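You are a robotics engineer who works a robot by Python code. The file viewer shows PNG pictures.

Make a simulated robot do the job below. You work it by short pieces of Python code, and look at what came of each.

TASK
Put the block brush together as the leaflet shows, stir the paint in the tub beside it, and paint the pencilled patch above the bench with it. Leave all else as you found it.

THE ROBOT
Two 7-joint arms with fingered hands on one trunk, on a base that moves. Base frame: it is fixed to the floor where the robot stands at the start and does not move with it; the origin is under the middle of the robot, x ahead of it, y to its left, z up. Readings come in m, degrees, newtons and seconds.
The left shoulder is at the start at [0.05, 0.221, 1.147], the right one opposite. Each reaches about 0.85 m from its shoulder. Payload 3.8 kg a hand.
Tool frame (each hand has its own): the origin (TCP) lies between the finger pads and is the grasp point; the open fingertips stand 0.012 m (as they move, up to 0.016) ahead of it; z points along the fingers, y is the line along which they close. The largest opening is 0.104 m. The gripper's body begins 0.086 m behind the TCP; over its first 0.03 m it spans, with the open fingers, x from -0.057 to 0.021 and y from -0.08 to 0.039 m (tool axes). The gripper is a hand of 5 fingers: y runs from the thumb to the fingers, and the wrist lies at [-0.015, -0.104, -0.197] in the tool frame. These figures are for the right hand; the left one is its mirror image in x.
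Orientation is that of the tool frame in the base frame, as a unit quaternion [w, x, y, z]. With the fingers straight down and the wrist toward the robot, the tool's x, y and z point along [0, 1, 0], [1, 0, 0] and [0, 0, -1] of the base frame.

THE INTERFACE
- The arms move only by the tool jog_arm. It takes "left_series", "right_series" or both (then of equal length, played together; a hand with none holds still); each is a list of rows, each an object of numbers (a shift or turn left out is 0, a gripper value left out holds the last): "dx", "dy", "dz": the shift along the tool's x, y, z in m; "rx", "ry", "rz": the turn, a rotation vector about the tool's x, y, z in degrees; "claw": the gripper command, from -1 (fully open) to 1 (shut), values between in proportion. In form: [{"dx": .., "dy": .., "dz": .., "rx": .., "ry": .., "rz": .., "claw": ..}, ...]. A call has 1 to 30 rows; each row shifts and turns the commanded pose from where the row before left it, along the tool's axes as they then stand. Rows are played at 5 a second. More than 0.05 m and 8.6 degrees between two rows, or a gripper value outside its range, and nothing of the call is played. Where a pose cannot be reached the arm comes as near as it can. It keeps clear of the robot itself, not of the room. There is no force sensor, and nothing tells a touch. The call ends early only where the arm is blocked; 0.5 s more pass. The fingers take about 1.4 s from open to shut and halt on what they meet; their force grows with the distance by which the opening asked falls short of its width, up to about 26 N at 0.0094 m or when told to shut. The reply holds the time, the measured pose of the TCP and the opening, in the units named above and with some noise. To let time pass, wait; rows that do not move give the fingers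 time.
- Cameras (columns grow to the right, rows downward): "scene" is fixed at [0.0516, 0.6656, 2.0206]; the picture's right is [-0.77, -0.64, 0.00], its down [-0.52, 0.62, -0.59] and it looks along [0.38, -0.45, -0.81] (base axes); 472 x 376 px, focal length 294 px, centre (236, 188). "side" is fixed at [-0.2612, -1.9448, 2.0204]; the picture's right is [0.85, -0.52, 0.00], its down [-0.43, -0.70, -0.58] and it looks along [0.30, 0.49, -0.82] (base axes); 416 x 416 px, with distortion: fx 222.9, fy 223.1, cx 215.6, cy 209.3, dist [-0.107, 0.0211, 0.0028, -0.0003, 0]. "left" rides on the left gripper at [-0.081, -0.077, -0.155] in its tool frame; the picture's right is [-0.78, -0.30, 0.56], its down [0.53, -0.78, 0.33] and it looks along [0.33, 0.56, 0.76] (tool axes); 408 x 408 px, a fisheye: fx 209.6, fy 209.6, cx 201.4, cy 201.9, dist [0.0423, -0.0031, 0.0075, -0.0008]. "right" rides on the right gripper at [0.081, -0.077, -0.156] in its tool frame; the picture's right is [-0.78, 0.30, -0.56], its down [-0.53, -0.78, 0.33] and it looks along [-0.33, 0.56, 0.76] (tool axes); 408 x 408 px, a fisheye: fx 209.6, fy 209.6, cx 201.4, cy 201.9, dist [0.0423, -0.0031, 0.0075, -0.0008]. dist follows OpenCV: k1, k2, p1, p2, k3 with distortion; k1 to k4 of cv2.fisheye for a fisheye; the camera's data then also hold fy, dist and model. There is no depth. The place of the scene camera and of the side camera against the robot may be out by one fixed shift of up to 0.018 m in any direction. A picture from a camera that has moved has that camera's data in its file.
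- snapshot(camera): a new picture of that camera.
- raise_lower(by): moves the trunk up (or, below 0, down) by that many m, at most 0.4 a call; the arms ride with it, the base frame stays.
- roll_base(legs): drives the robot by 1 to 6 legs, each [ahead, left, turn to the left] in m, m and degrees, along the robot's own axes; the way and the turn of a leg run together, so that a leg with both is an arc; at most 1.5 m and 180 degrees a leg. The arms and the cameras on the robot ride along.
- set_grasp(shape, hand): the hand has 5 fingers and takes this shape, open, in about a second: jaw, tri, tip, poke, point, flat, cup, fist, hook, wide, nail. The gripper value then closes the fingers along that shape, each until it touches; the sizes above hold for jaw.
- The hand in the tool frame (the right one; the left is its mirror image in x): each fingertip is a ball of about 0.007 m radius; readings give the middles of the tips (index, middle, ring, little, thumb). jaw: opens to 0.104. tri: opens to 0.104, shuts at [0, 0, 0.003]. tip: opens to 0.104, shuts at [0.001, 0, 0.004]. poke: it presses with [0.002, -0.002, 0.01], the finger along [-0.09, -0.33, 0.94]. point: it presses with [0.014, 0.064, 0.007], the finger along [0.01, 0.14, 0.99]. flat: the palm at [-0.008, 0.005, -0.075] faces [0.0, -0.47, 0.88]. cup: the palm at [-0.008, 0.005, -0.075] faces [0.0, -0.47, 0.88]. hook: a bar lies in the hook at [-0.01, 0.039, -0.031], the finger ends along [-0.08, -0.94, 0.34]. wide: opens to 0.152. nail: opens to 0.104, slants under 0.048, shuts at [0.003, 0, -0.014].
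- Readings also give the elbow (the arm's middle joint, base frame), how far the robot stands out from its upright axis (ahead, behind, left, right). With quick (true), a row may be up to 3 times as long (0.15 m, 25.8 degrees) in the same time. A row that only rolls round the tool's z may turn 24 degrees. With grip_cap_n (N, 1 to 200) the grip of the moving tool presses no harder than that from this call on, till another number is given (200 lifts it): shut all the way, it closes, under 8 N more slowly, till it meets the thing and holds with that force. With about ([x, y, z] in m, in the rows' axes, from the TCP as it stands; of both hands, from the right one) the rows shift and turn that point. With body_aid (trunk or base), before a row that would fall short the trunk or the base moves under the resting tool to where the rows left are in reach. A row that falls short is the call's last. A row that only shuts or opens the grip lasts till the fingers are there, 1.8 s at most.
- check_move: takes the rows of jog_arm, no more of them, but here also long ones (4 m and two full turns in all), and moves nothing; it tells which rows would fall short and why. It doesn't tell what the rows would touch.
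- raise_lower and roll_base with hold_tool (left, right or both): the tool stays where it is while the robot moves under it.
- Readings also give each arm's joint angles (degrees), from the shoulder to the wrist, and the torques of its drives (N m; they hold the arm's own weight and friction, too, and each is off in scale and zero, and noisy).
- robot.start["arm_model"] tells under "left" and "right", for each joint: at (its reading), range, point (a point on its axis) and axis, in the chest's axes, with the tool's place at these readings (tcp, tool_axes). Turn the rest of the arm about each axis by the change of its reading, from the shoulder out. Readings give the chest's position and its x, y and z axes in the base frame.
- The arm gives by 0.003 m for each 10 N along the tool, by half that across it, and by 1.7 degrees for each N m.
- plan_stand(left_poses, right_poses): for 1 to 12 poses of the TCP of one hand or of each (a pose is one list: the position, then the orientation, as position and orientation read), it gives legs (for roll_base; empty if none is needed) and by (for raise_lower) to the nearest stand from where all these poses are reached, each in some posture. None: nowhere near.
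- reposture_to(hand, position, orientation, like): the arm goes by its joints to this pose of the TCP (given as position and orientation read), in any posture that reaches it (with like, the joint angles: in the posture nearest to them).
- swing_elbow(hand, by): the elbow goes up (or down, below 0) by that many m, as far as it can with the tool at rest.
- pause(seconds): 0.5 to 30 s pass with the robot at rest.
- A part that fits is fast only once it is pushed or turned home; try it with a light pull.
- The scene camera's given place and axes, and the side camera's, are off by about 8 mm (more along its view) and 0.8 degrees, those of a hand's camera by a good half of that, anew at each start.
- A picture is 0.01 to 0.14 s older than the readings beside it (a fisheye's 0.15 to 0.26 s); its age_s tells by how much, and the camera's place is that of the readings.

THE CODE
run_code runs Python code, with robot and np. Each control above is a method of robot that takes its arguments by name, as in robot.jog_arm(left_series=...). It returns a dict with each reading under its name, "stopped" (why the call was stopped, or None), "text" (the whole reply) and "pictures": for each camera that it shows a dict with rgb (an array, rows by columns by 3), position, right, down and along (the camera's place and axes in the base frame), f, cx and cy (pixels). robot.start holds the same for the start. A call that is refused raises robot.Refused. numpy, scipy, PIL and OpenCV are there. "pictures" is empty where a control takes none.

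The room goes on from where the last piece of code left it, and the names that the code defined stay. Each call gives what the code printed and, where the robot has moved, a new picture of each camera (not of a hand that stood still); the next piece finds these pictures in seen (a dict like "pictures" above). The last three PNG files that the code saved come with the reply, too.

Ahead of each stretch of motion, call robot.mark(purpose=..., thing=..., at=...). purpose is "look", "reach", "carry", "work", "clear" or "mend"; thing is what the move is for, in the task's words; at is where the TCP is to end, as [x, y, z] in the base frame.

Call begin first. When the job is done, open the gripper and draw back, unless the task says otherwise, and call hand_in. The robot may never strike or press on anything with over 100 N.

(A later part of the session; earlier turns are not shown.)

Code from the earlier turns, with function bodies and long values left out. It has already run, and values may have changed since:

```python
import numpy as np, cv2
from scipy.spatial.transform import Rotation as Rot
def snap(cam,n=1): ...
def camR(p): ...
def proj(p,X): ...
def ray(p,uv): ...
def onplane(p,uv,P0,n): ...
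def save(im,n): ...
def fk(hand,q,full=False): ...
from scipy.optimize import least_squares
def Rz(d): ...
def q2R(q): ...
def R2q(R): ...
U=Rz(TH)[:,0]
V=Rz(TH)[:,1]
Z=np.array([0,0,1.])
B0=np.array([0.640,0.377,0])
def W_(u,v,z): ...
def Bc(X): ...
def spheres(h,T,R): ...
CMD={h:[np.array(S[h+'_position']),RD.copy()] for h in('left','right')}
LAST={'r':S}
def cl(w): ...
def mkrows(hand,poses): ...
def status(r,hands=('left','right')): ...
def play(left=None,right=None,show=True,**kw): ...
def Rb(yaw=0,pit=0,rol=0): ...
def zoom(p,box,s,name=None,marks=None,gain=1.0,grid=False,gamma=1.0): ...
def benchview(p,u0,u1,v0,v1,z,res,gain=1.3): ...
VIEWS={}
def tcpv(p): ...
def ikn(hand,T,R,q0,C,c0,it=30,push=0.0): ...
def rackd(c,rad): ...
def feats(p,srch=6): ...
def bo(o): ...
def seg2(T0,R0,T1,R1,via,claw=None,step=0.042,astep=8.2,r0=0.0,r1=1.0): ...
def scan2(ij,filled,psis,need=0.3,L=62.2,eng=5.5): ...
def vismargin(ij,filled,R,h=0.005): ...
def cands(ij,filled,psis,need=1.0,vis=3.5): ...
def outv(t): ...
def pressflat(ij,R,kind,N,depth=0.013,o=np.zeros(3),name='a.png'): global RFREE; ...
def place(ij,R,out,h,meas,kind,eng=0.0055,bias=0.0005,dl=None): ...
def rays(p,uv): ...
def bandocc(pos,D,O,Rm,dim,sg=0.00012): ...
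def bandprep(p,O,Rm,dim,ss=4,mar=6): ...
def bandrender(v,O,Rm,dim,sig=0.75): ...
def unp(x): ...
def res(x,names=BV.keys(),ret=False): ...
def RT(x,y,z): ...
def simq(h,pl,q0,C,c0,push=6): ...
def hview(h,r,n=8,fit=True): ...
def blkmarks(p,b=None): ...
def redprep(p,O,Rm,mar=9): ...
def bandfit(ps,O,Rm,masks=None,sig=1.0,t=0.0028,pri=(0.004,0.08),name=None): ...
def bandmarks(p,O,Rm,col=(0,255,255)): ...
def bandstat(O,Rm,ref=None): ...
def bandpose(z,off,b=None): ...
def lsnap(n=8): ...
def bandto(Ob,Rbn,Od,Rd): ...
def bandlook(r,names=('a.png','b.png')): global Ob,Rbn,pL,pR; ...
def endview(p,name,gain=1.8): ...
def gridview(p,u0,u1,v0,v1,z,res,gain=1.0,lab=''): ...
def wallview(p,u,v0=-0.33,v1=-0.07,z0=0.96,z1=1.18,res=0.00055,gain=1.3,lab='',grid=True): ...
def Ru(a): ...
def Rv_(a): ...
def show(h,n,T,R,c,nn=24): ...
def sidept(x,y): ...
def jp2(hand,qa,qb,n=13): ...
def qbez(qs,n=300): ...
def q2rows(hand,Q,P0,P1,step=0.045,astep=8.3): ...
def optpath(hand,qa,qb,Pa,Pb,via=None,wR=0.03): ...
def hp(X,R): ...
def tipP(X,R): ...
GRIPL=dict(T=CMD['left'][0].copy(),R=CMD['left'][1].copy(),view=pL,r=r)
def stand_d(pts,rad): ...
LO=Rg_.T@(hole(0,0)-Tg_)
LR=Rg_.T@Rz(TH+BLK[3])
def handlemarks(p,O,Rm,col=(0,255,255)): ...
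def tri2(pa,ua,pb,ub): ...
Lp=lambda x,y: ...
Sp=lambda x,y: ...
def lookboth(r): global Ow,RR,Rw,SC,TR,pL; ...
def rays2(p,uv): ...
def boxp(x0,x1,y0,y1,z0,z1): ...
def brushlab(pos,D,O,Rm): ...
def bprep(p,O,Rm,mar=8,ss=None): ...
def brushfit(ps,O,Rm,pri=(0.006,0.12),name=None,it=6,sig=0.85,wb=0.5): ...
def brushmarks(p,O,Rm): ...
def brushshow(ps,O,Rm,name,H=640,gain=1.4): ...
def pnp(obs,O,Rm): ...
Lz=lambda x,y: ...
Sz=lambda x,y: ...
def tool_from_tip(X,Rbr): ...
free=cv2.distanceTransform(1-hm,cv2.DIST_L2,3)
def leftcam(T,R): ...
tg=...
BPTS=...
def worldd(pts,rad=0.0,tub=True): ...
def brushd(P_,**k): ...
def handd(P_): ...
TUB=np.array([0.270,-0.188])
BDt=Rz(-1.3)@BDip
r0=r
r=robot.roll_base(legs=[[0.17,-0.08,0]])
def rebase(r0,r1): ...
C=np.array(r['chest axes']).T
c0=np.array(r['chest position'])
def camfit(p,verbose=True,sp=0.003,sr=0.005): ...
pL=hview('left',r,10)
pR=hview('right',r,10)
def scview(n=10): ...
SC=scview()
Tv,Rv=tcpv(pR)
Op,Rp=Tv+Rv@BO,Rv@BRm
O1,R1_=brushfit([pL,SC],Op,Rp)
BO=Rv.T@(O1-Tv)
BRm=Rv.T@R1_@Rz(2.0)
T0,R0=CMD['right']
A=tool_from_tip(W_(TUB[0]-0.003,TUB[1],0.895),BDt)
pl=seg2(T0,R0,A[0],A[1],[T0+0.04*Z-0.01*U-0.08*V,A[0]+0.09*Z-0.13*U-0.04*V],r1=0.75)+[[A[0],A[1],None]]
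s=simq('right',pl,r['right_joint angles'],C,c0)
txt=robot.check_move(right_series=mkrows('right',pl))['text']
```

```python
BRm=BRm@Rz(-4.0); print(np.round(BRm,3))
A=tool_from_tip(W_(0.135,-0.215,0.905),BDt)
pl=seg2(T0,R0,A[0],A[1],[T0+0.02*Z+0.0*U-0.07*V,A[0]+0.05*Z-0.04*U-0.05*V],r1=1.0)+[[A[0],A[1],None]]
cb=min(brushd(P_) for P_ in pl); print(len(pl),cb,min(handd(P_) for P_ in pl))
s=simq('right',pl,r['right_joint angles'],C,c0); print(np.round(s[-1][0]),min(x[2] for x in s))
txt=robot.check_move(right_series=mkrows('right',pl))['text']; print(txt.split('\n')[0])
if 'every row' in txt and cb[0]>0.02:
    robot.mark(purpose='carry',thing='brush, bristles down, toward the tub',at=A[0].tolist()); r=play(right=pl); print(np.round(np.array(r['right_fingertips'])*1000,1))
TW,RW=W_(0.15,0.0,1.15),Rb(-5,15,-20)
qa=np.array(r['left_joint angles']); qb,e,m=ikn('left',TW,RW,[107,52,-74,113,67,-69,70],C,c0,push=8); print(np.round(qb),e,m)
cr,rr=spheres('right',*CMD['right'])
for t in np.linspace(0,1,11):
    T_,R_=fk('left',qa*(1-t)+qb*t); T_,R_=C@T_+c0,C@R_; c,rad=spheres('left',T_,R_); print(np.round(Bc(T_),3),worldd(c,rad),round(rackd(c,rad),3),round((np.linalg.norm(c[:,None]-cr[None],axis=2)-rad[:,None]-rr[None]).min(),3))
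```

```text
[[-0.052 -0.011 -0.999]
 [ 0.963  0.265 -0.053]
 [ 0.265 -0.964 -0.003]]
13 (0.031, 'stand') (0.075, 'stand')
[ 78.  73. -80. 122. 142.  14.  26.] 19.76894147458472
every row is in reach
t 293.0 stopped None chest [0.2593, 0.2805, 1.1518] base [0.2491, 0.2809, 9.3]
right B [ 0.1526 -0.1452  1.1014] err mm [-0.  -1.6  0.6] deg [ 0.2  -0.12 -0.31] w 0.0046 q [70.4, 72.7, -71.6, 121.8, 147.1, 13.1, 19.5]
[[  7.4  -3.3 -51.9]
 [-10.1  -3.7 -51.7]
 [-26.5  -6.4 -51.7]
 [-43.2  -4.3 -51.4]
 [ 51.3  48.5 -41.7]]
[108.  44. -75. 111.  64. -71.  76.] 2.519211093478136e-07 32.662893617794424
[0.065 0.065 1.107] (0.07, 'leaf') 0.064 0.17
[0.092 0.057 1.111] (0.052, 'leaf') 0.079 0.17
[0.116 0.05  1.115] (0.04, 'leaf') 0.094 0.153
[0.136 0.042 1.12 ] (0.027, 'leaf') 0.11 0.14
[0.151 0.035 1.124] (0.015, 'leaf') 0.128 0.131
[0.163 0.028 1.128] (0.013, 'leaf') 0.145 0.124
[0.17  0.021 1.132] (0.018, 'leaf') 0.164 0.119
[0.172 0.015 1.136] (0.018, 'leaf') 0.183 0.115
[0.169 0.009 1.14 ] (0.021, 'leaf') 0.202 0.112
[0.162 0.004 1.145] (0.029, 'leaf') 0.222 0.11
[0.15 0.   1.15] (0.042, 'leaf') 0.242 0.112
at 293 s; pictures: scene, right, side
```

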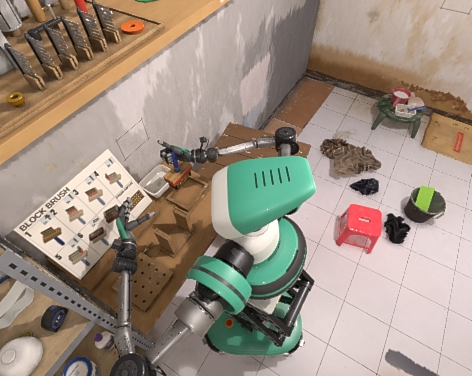

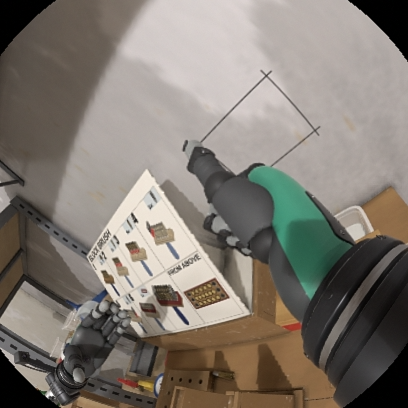

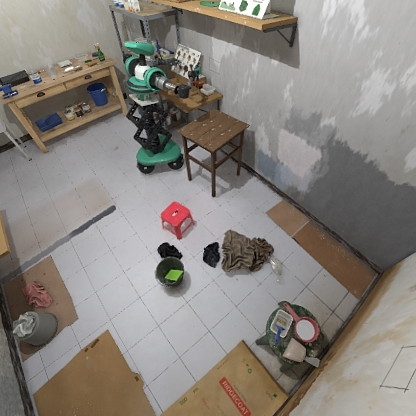

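```python
pL=hview('left',r,10); pR=hview('right',r,10); SC=scview(); Tv,Rv=tcpv(pR); print('tcp-cmd',np.round((Bc(Tv)-Bc(CMD['right'][0]))*1000,1))
save(pL['rgb'],'b.png'); brushshow([pL,SC],Tv+Rv@BO,Rv@BRm,'a.png')
ps=snap('side',10); zoom(ps,(160,55,230,125),11,'c.png',gain=1.2)
```

```text
left feats 26 med 0.15 shift [ 0.3  3.3 -1.7] [-0.1  -0.25 -0.3 ]
right feats 40 med 0.1 shift [ 0.4  2.  -0.4] [-0.12 -0.02 -0.05]
tcp-cmd [-0.6  0.1 -0.4]
at 293 s; pictures: b.png, a.png, c.png
```

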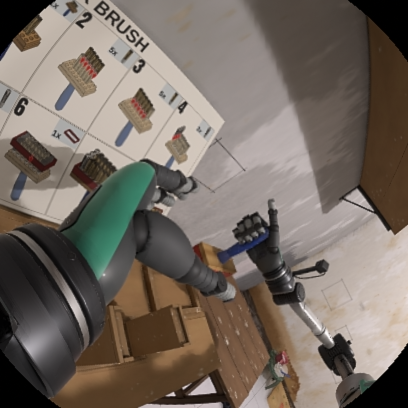

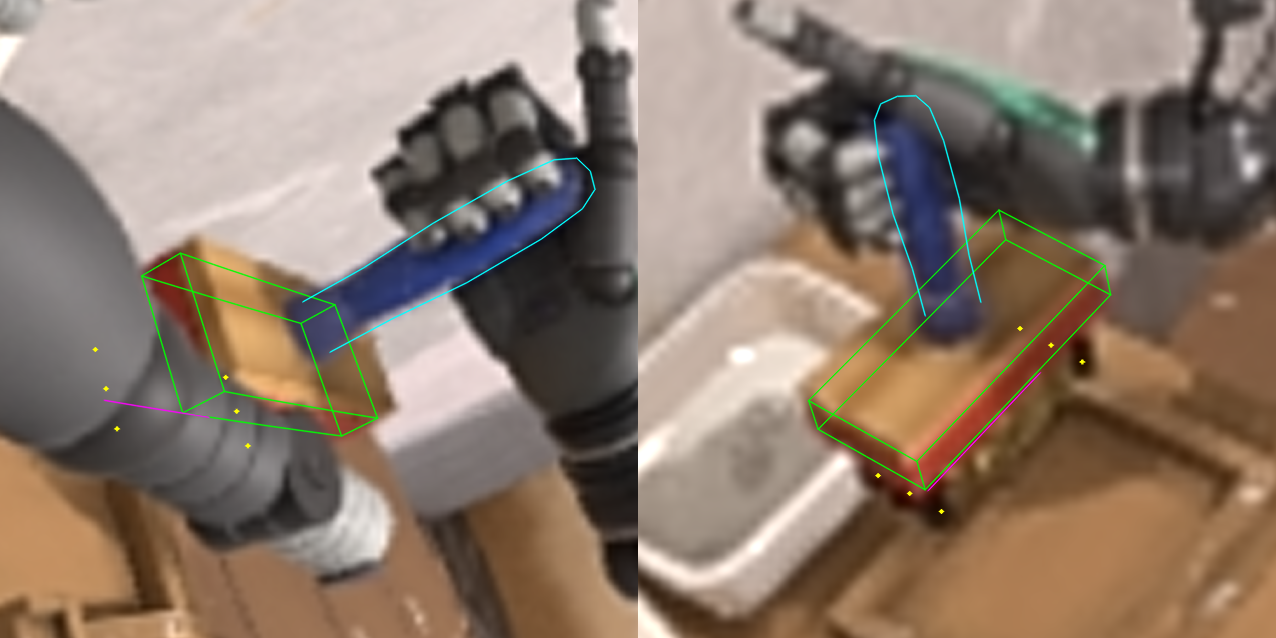

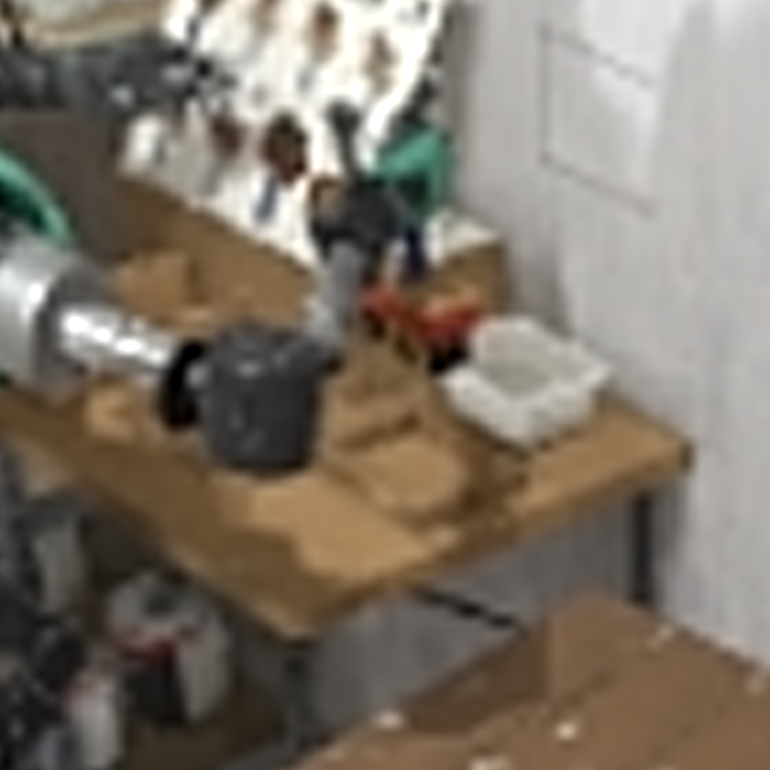

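```python
TW,RW=W_(0.13,0.0,1.155),Rb(-5,12,-20)
qb,e,m=ikn('left',TW,RW,[107,52,-74,113,67,-69,70],C,c0,push=8); print(np.round(qb),e,m); dd=[]
for t in np.linspace(0,1,21):
    T_,R_=fk('left',qa*(1-t)+qb*t); T_,R_=C@T_+c0,C@R_; c,rad=spheres('left',T_,R_); dd.append(worldd(c,rad)[0])
uv=np.round(proj(leftcam(TW,RW),tg)).astype(int); print(min(dd),free[np.clip(uv[:,1],0,407),np.clip(uv[:,0],0,407)].round())
if min(dd)>0.025:
    robot.mark(purpose='look',thing='tub and patch (left hand clear of the brush)',at=TW.tolist())
    r=robot.reposture_to(hand='left',position=TW.tolist(),orientation=list(map(float,R2q(RW))),like=qb.tolist()); LAST['r']=r; CMD['left']=[TW,RW]; status(r,['left','right'])
    pL=hview('left',r,12); VIEWS['lW']=pL; save(cv2.resize(pL['rgb'],None,fx=2,fy=2,interpolation=cv2.INTER_CUBIC),'b.png')
```

```text
[110.  45. -75. 113.  68. -73.  75.] 2.975848290950583e-07 31.38957668809823
0.019 [37. 69. 92. 71. 38. 71. 31. 90. 83.]
at 293 s; pictures: none, as the robot has not moved
```

```python
nl=np.array([-0.25,0.157]); nl/=np.linalg.norm(nl); dd=[]
for t in np.linspace(0,1,21):
    T_,R_=fk('left',qa*(1-t)+qb*t); T_,R_=C@T_+c0,C@R_; c,rad=spheres('left',T_,R_); b=Bc(c); dd.append((((b[:,[0,2]]-[0.16,0.92])@nl)-rad).min())
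print(np.round(dd,3))
if min(dd)>0.03:
    robot.mark(purpose='look',thing='tub and patch (left hand clear of the brush)',at=TW.tolist())
    r=robot.reposture_to(hand='left',position=TW.tolist(),orientation=list(map(float,R2q(RW))),like=qb.tolist()); LAST['r']=r; CMD['left']=[TW,RW]; status(r,['left','right'])
    pL=hview('left',r,12); VIEWS['lW']=pL; save(cv2.resize(pL['rgb'],None,fx=2,fy=2,interpolation=cv2.INTER_CUBIC),'b.png')
```

```text
[0.094 0.085 0.078 0.071 0.064 0.058 0.053 0.048 0.045 0.043 0.042 0.042 0.043 0.045 0.047 0.051 0.056 0.062 0.068 0.076 0.084]
t 295.4 stopped None chest [0.259, 0.2799, 1.1557] base [0.2491, 0.2809, 9.3]
left B [0.1298 0.0012 1.1551] err mm [-0.2  1.2  0.1] deg [ 0.07 -0.14  0.32] w 0.1029 q [105.6, 44.1, -70.9, 112.9, 66.0, -75.1, 74.8]
right B [ 0.152  -0.1462  1.1012] err mm [-0.6 -2.6  0.4] deg [-0.31 -0.03 -0.27] w 0.0047 q [69.7, 72.4, -71.7, 121.3, 146.4, 13.0, 19.6]
left feats 24 med 0.11 shift [-0.8  2.6 -0.6] [-0.27  0.01 -0.36]
at 295 s; pictures: scene, left, side, b.png
```

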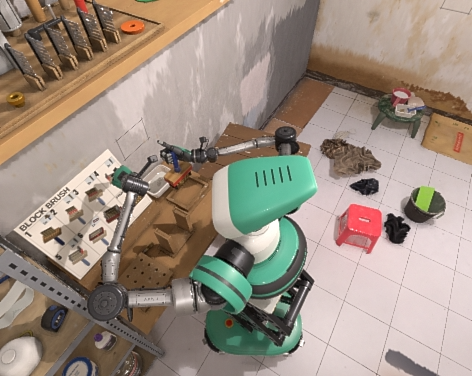

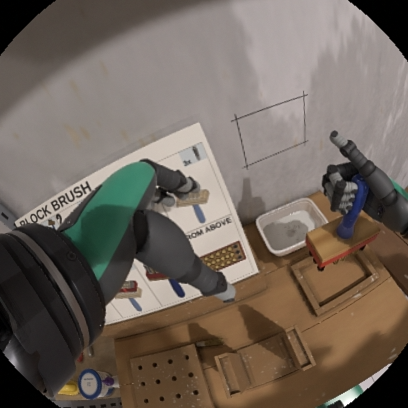

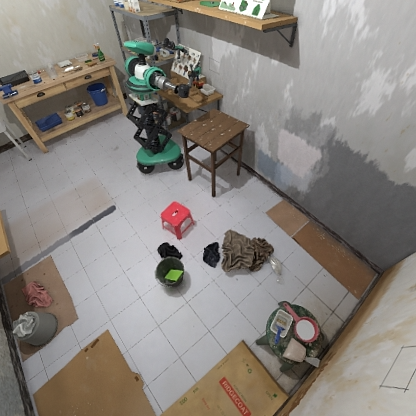

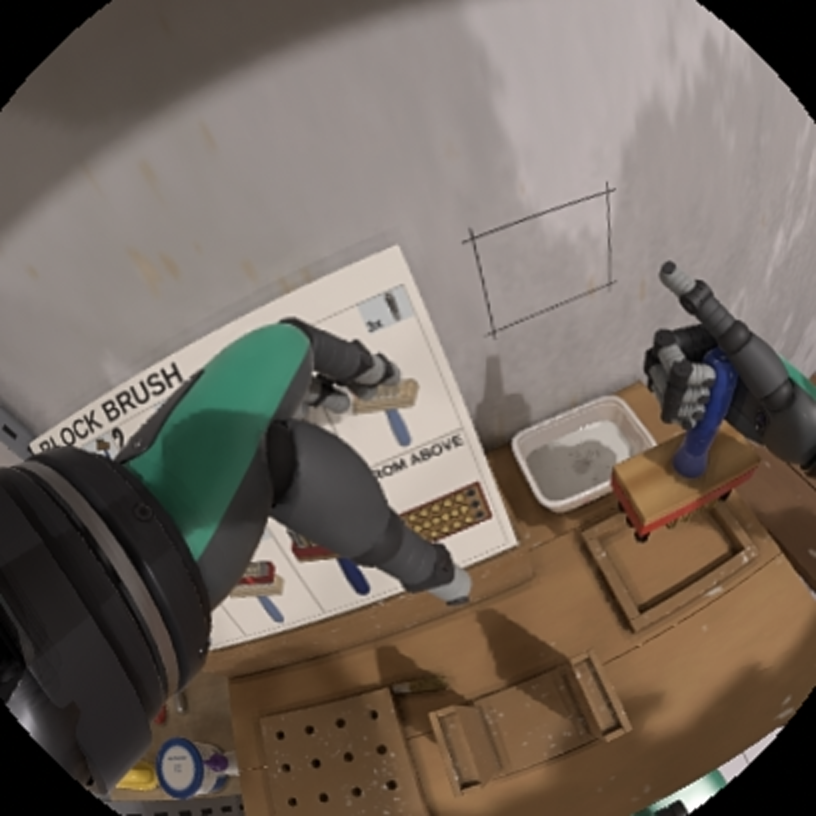

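```python
zoom(pL,(170,315,250,375),12,'a.png',gain=2.0)
X=onplane if False else None
d=ray(pL,(208,343)); X=pL['position']+d*(0.806-pL['position'][2])/d[2]; print(Bc(X))
ims=[gridview(p,0.06,0.18,0.0,0.18,0.806,0.0004,2.0,n) for n,p in(('lW',pL),('r now',pR),('scene',SC),('lB',VIEWS['lB']),('rP',VIEWS['rP']),('grip',GRIPL['view']))]
save(np.vstack([np.hstack(ims[:3]),np.hstack(ims[3:])]),'b.png')
brushshow([pL,SC],Tv+Rv@BO,Rv@BRm,'c.png',gain=1.9)
```

```text
[0.0866 0.1138 0.806 ]
at 295 s; pictures: a.png, b.png, c.png
```

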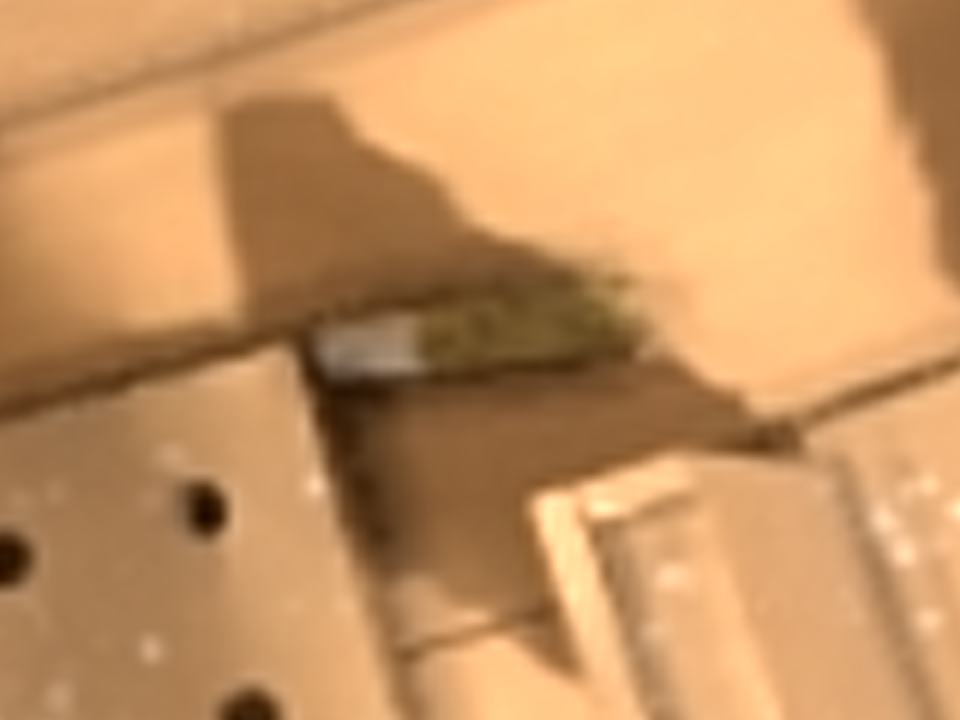

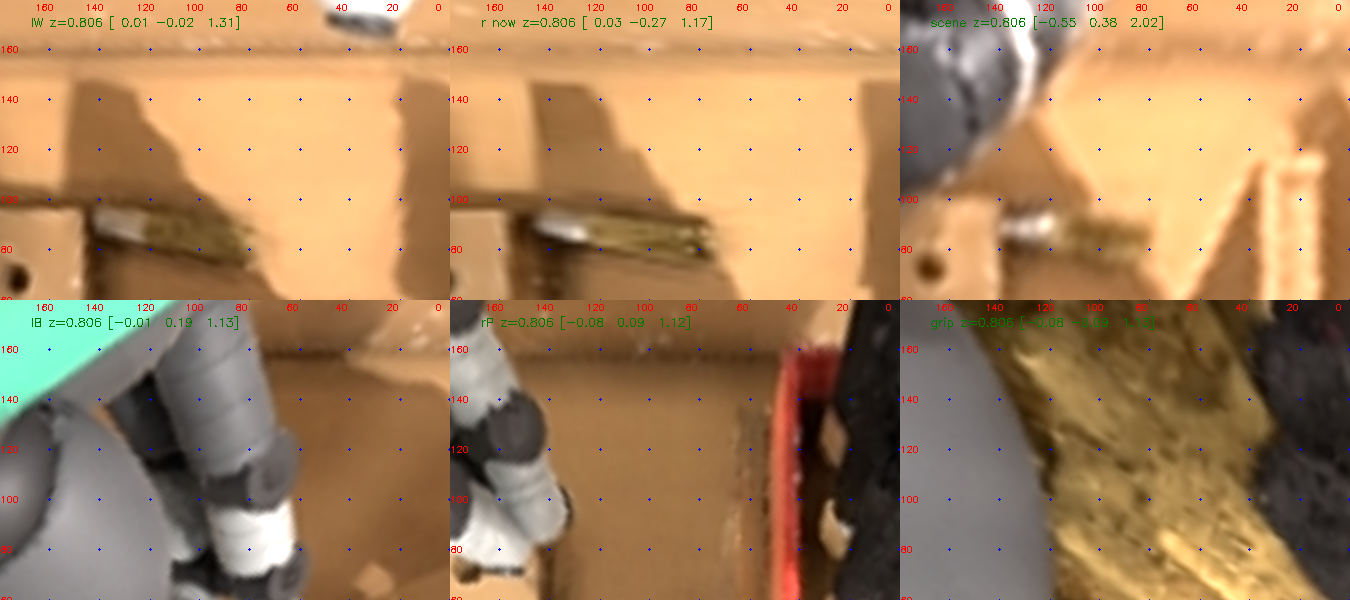

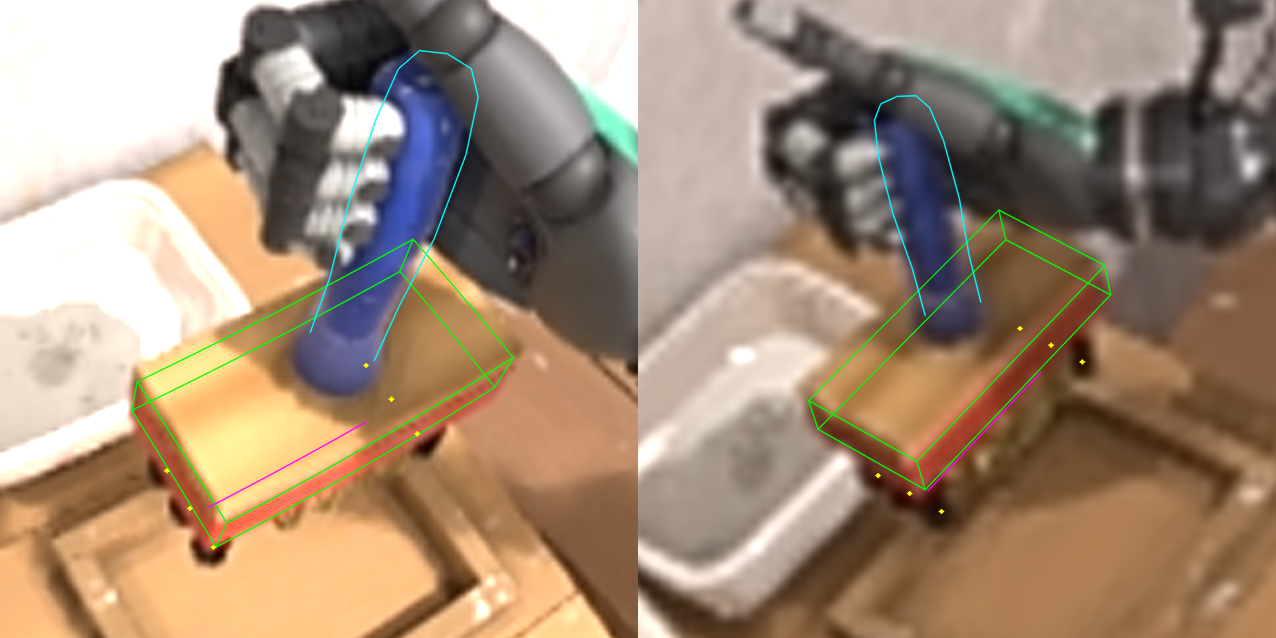

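```python
pR=hview('right',r,10); SC=scview(); Tv,Rv=tcpv(pR)
O1,R1_=brushfit([pL,SC],Tv+Rv@BO,Rv@BRm); brushshow([pL,SC],O1,R1_,'a.png',gain=1.9)
BO,BRm=Rv.T@(O1-Tv),Rv.T@R1_; print(np.round(BO*1000,1),np.round(BRm,3))
# look for other tufts lying about
save(np.hstack([benchview(pL,-0.14,0.36,-0.36,0.3,0.803,0.0008,gain=1.7)]),'b.png')
zoom(pL,(295,225,390,285),12,'c.png',gain=2.2)
```

```text
right feats 38 med 0.11 shift [-0.2  2.6 -0. ] [-0.02 -0.04 -0.  ]
brushfit it 5 moved [-0.6  2.3 -2. ] [-1.3 -0.7 -2. ] sd [0.2 0.3 0.7] [0.4 0.3 0.2]
[-138.    -4.7  -71.6] [[-0.043  0.014 -0.999]
 [ 0.972  0.232 -0.039]
 [ 0.231 -0.973 -0.024]]
at 295 s; pictures: a.png, b.png, c.png
```

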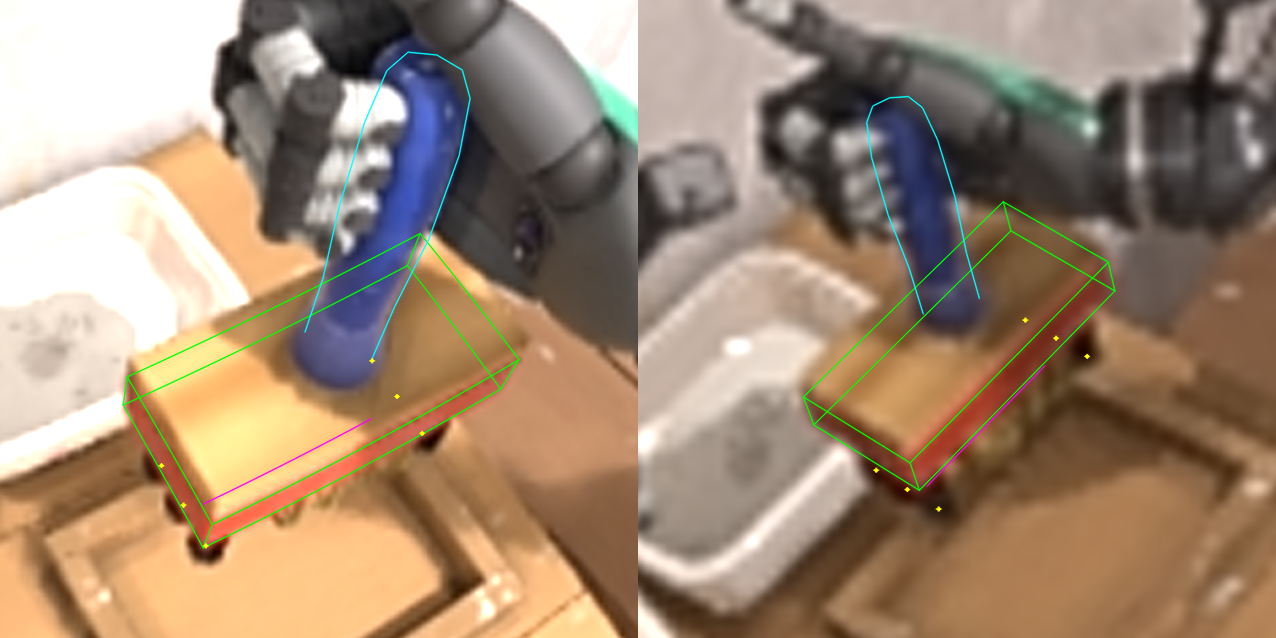

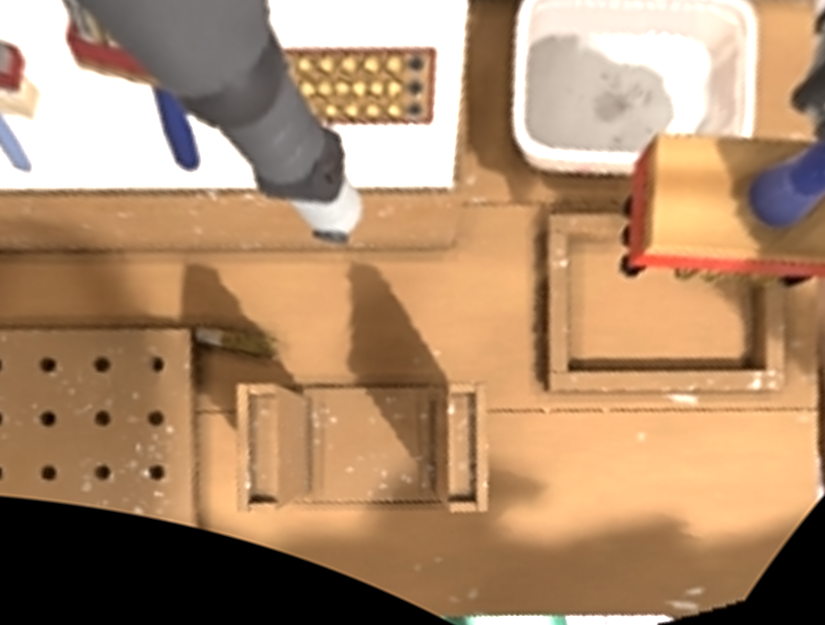

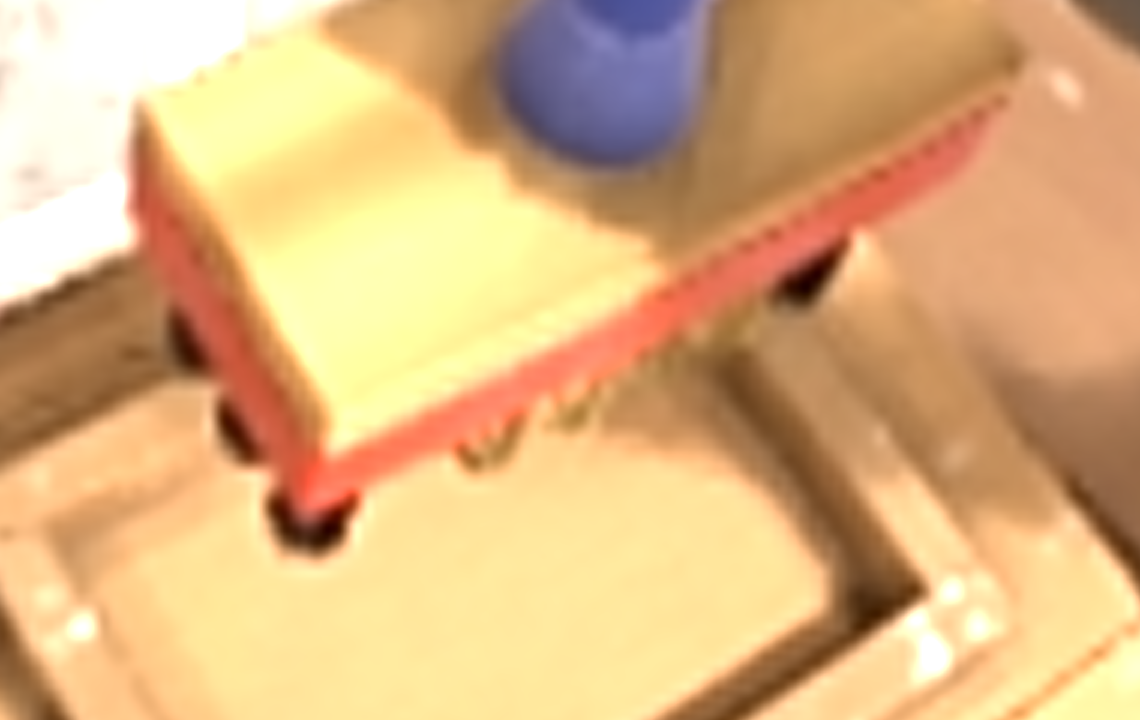

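```python
VIEWS['lT']=pL; VIEWS['rT']=pR
def movebase(legs):
    global r,C,c0
    r0=LAST['r']; o={h:np.array(r0[h+'_position'])-CMD[h][0] for h in CMD}
    r=robot.roll_base(legs=legs); LAST['r']=r; print(r['stopped'],r['robot x, y, heading'])
    dR=Rz(r['robot x, y, heading'][2]-r0['robot x, y, heading'][2])
    for h in CMD: CMD[h]=[np.array(r[h+'_position'])-o[h],dR@CMD[h][1]]
    C=np.array(r['chest axes']).T; c0=np.array(r['chest position']); status(r,['left','right'])
robot.mark(purpose='mend',thing='brush back to its stand, to refit the dropped tuft',at=(CMD['right'][0]-0.17*U).tolist())
movebase([[-0.17,0,0]])
def tool_from_O(O,Rbr): R=Rbr@BRm.T; return [O-R@BO,R]
BH=RT(U,-Z,V); OH=W_(-0.07,-0.03,1.12)
A=tool_from_O(OH-0.10*V,BH); T0,R0=CMD['right']
plR=seg2(T0,R0,A[0],A[1],[T0+0.06*Z-0.04*U-0.05*V,A[0]-0.03*V+0.01*Z],r0=0.0,r1=1.0)+[[A[0],A[1],None]]
s=simq('right',plR,r['right_joint angles'],C,c0); print(len(plR),min(brushd(P_) for P_ in plR),min(handd(P_) for P_ in plR),[np.round(x[0]).astype(int).tolist() for x in s[::4]+s[-1:]],min(x[2] for x in s))
RLh=BH@LR.T; TLho=OH-RLh@LO-bo(np.array([0.003,0.001,-0.0005])); T0,R0=CMD['left']; print(np.round(LO*1000,1))
plL=seg2(T0,R0,TLho,RLh,[(T0+TLho)/2+0.03*V],claw=-1.0)
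s=simq('left',plL,r['left_joint angles'],C,c0); print(len(plL),[np.round(x[0]).astype(int).tolist() for x in s[::3]+s[-1:]],min(x[2] for x in s))
plL+=[[TLho,RLh,None]]*(len(plR)-len(plL)); d=[]
for a,b in zip(plL,plR):
    cl_,rl=spheres('left',a[0],a[1]); bp=b[0]+(BO+BPTS@BRm.T)@b[1].T; d.append((np.linalg.norm(cl_[:,None]-bp[None],axis=2)-rl[:,None]).min())
print(np.round(d,3)); print(robot.check_move(left_series=mkrows('left',plL),right_series=mkrows('right',plR))['text'])
```

```text
None [0.0841, 0.2536, 9.0]
t 297.5 stopped None chest [0.0942, 0.2545, 1.1557] base [0.0841, 0.2536, 9.0]
left B [-0.038   0.0025  1.1549] err mm [-0.2  1.2  0.1] deg [-0.16  0.06  0.39] w 0.1029 q [105.6, 44.1, -70.8, 112.6, 66.5, -74.9, 74.2]
right B [-0.0138 -0.1431  1.1003] err mm [-0.6 -2.6  0.4] deg [-0.55 -0.01  0.25] w 0.0046 q [70.3, 72.4, -72.3, 121.4, 147.1, 12.9, 19.0]
13 (0.031, 'stand') (0.156, 'stand') [[56, 71, -59, 122, 130, 14, 38], [31, 66, -38, 122, 95, 28, 86], [25, 59, -35, 123, 95, 44, 102], [23, 49, -31, 124, 101, 51, 107], [23, 49, -31, 124, 101, 51, 107]] 19.50516645698349
[ 6.6 -0.7  6.4]
9 [[102, 49, -69, 115, 68, -68, 76], [89, 60, -64, 122, 72, -47, 85], [75, 64, -62, 124, 68, -23, 96], [60, 60, -56, 124, 56, -11, 109]] 19.730107332385643
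[0.197 0.184 0.169 0.154 0.138 0.113 0.088 0.058 0.037 0.044 0.051 0.048 0.048]
every row is in reach
left fingertips at the last pose, as now bent (base frame): [[0.629, 0.348, 1.134], [0.631, 0.347, 1.117], [0.63, 0.351, 1.1], [0.625, 0.369, 1.084], [0.513, 0.33, 1.128]]
right fingertips at the last pose, as now bent (base frame): [[0.61, 0.09, 1.139], [0.609, 0.107, 1.14], [0.605, 0.123, 1.14], [0.605, 0.14, 1.141], [0.668, 0.053, 1.137]]
at 297 s; pictures: scene, right, left, side
```

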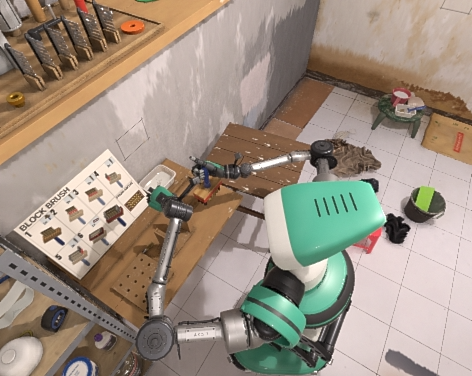

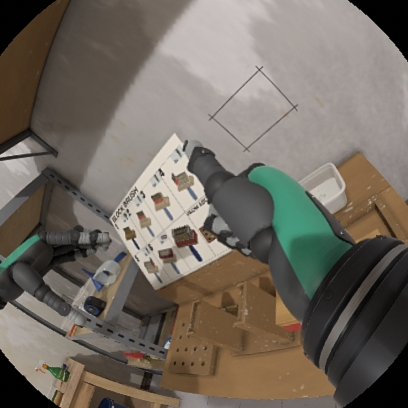

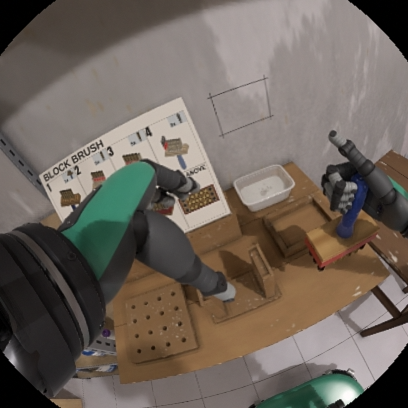

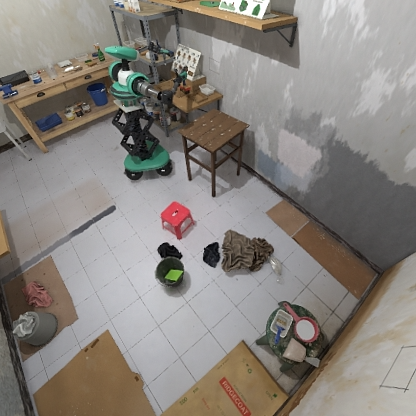

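```python
import inspect
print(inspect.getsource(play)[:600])
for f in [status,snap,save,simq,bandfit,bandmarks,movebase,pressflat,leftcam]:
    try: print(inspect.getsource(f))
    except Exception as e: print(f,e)
for k in ['scene','side','left','right']:
    p=snap(k,4); globals()['p_'+k]=p
def big(p,s=2,g=1.3): return np.clip(cv2.resize(p['fl'],None,fx=s,fy=s,interpolation=cv2.INTER_CUBIC)*g,0,255).astype(np.uint8)
save(big(p_scene,2.5,1.1),'a.png'); save(np.hstack([big(p_left),big(p_right)]),'b.png')
print(len(plL),len(plR))
for a,b in zip(plL,plR): print(np.round(Bc(a[0]),3),a[2],np.round(Bc(b[0]),3),b[2])
```

```text
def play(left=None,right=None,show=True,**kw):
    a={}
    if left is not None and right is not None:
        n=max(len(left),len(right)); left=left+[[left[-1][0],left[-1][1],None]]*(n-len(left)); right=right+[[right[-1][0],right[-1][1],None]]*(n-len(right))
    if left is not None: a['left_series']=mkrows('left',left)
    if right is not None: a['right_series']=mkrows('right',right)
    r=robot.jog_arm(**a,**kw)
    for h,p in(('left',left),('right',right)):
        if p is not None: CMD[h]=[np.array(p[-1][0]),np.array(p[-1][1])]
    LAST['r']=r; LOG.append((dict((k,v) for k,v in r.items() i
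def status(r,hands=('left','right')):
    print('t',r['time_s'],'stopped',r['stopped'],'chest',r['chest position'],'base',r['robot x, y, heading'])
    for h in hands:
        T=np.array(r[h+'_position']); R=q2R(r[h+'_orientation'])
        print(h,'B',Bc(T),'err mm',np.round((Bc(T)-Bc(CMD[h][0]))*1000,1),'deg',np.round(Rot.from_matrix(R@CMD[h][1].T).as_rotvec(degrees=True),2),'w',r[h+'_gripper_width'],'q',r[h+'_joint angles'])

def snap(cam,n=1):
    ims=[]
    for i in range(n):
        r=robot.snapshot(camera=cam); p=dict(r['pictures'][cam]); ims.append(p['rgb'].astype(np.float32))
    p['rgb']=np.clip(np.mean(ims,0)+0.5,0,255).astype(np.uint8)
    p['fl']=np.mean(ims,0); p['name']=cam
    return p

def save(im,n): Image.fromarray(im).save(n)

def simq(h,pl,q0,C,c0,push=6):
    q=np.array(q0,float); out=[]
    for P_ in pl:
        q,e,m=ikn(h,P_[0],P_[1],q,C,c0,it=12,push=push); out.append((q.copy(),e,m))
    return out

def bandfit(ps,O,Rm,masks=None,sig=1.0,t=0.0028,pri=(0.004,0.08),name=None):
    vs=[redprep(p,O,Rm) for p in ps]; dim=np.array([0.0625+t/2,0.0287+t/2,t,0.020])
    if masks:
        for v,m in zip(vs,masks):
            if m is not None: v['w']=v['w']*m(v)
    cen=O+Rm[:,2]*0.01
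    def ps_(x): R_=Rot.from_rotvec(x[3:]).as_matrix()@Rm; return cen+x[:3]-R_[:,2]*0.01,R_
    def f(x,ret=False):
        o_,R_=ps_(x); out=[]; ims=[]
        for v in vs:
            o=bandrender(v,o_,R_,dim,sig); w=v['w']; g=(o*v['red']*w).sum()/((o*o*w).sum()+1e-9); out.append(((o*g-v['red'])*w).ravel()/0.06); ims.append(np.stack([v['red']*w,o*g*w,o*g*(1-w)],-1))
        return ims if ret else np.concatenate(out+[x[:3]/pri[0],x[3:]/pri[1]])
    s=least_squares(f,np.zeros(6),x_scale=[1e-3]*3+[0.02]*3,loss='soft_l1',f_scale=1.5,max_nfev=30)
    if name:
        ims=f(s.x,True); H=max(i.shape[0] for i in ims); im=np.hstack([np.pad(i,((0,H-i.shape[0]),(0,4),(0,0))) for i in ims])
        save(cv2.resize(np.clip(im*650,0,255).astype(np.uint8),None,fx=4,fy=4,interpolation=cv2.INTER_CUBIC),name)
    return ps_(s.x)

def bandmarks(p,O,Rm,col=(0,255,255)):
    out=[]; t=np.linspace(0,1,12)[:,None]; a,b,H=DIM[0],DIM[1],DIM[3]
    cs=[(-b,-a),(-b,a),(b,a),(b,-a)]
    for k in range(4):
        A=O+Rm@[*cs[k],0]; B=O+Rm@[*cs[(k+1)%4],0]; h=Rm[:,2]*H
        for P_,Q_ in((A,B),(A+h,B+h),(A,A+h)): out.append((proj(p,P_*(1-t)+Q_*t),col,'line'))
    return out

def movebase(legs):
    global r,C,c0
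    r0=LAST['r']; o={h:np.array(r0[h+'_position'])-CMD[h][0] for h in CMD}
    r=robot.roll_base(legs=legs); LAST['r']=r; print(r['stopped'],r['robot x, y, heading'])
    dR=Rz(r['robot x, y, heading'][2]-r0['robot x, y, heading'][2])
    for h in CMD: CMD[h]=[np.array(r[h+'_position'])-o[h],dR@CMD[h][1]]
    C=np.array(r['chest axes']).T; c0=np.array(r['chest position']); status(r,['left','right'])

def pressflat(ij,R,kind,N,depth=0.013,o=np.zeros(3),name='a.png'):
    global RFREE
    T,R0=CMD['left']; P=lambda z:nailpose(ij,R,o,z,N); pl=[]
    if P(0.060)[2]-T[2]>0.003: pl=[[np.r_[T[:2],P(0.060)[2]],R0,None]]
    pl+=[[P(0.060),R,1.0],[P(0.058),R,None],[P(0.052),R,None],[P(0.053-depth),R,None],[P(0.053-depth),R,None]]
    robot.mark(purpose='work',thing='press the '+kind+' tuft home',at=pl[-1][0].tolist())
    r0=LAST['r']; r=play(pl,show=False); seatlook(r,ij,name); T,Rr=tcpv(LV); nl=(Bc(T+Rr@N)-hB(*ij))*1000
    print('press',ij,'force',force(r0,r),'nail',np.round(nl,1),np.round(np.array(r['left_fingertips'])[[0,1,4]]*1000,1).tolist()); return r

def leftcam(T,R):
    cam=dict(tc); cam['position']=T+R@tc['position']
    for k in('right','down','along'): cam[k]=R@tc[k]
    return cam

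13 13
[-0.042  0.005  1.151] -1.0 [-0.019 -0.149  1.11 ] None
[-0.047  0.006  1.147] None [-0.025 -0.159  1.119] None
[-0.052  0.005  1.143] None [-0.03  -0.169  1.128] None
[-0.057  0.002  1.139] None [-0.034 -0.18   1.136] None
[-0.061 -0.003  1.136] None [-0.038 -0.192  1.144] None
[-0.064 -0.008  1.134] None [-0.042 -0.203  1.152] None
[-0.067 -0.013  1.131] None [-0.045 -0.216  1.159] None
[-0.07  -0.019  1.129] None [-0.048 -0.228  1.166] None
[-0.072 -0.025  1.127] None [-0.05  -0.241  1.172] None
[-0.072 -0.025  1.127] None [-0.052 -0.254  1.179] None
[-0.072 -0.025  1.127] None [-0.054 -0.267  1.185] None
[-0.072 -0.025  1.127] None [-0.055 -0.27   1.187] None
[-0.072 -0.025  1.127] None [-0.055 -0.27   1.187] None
at 297 s; pictures: a.png, b.png
```

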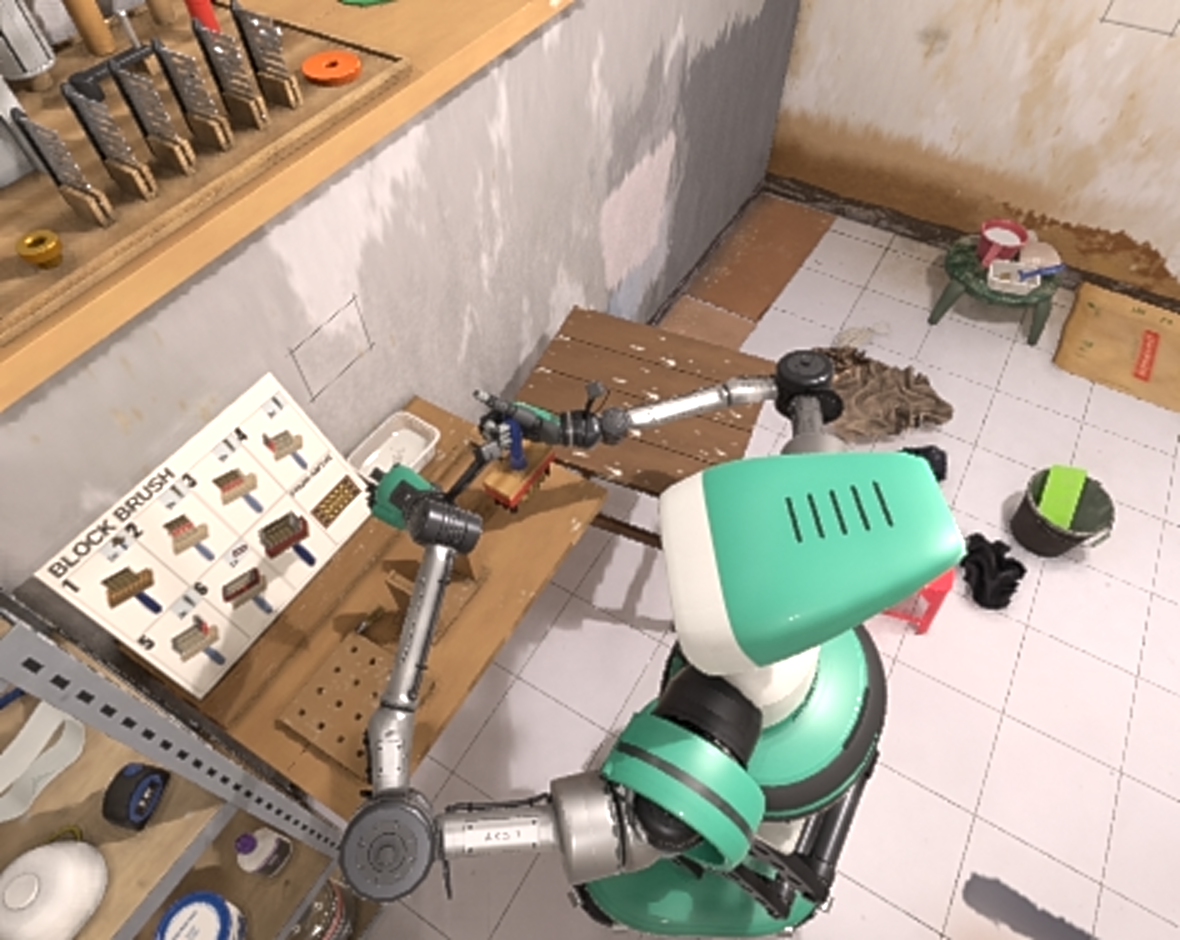

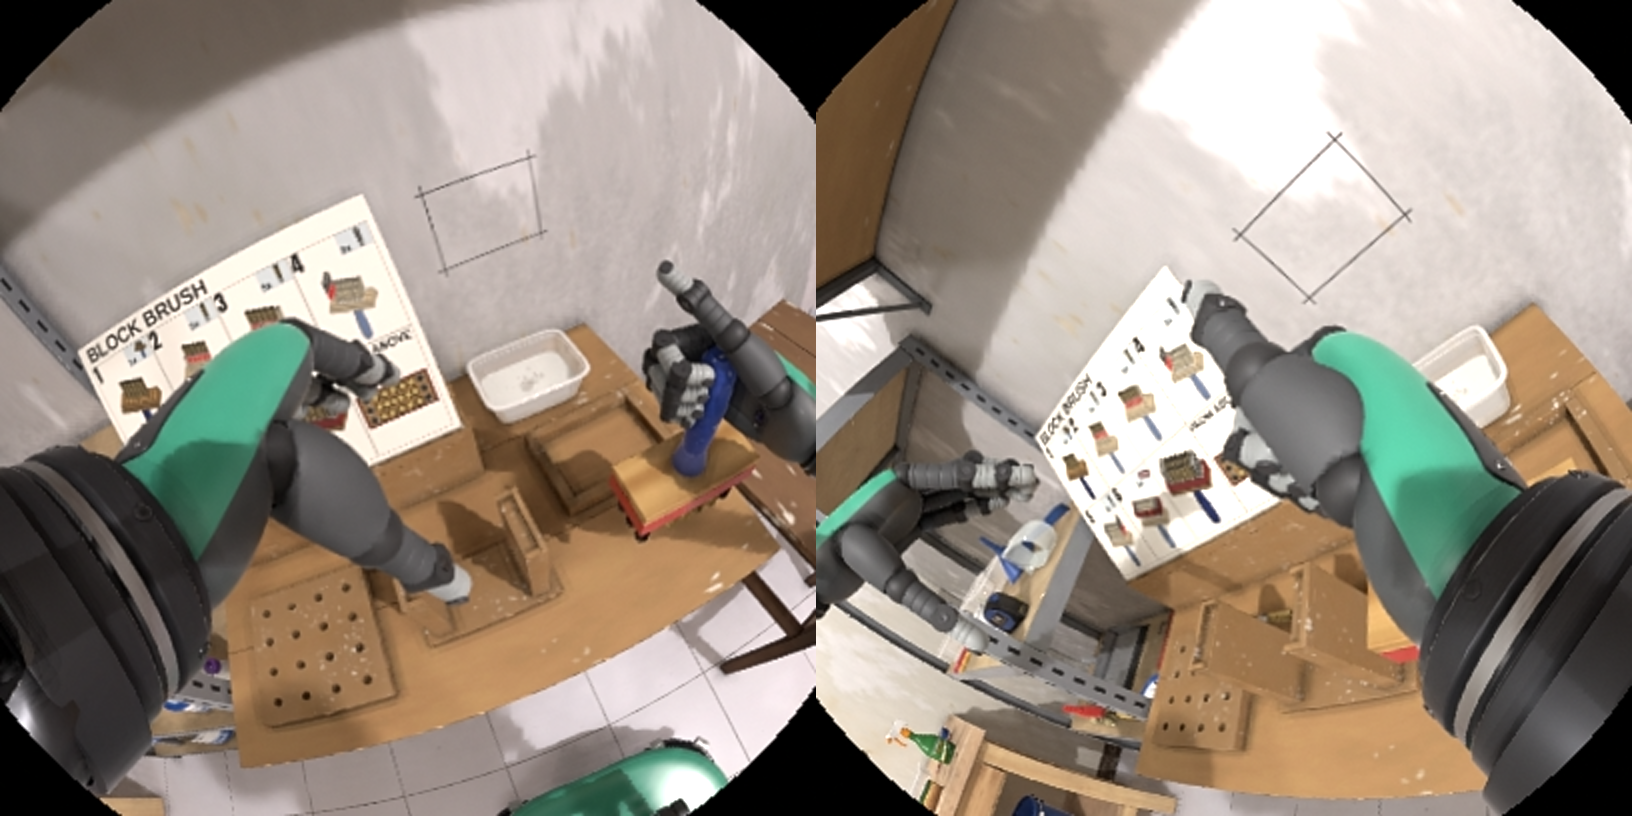

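```python
robot.mark(purpose='mend',thing='take the brush back to its stand to refit the dropped tuft',at=plR[-1][0].tolist())
r=play(left=plL,right=plR)
LV=hview('left',r); RV=hview('right',r); SV=scview()
T,R=np.array(r['right_position']),q2R(r['right_orientation'])
O0=T+R@BO; R0=R@BRm
print(Bc(O0),np.round(np.array([U,V,Z])@R0,3))
brushshow([LV,SV],O0,R0,'a.png')
save(np.hstack([big(LV),big(RV)]),'b.png')
```

```text
t 300.5 stopped None chest [0.0927, 0.2544, 1.1567] base [0.0842, 0.2536, 9.0]
left B [-0.0723 -0.0241  1.1285] err mm [-0.   0.5  1.4] deg [-0.1  -0.17  0.23] w 0.1029 q [60.7, 60.6, -56.2, 123.7, 55.7, -10.3, 109.6]
right B [-0.0562 -0.2718  1.1894] err mm [-1.4 -2.   2.8] deg [-0.62  0.11  0.34] w 0.0044 q [21.8, 48.5, -29.4, 124.9, 100.8, 49.3, 106.8]
left feats 33 med 0.11 shift [ 0.9  3.6 -2.8] [-0.17 -0.12 -0.26]
right feats 21 med 0.12 shift [ 0.3  1.6 -0.6] [-0.44 -0.07 -0.03]
[-0.0724 -0.1328  1.1214] [[ 1.    -0.004 -0.006]
 [ 0.006 -0.01   1.   ]
 [-0.004 -1.    -0.01 ]]
at 300 s; pictures: scene, right, left, side, a.png, b.png
```

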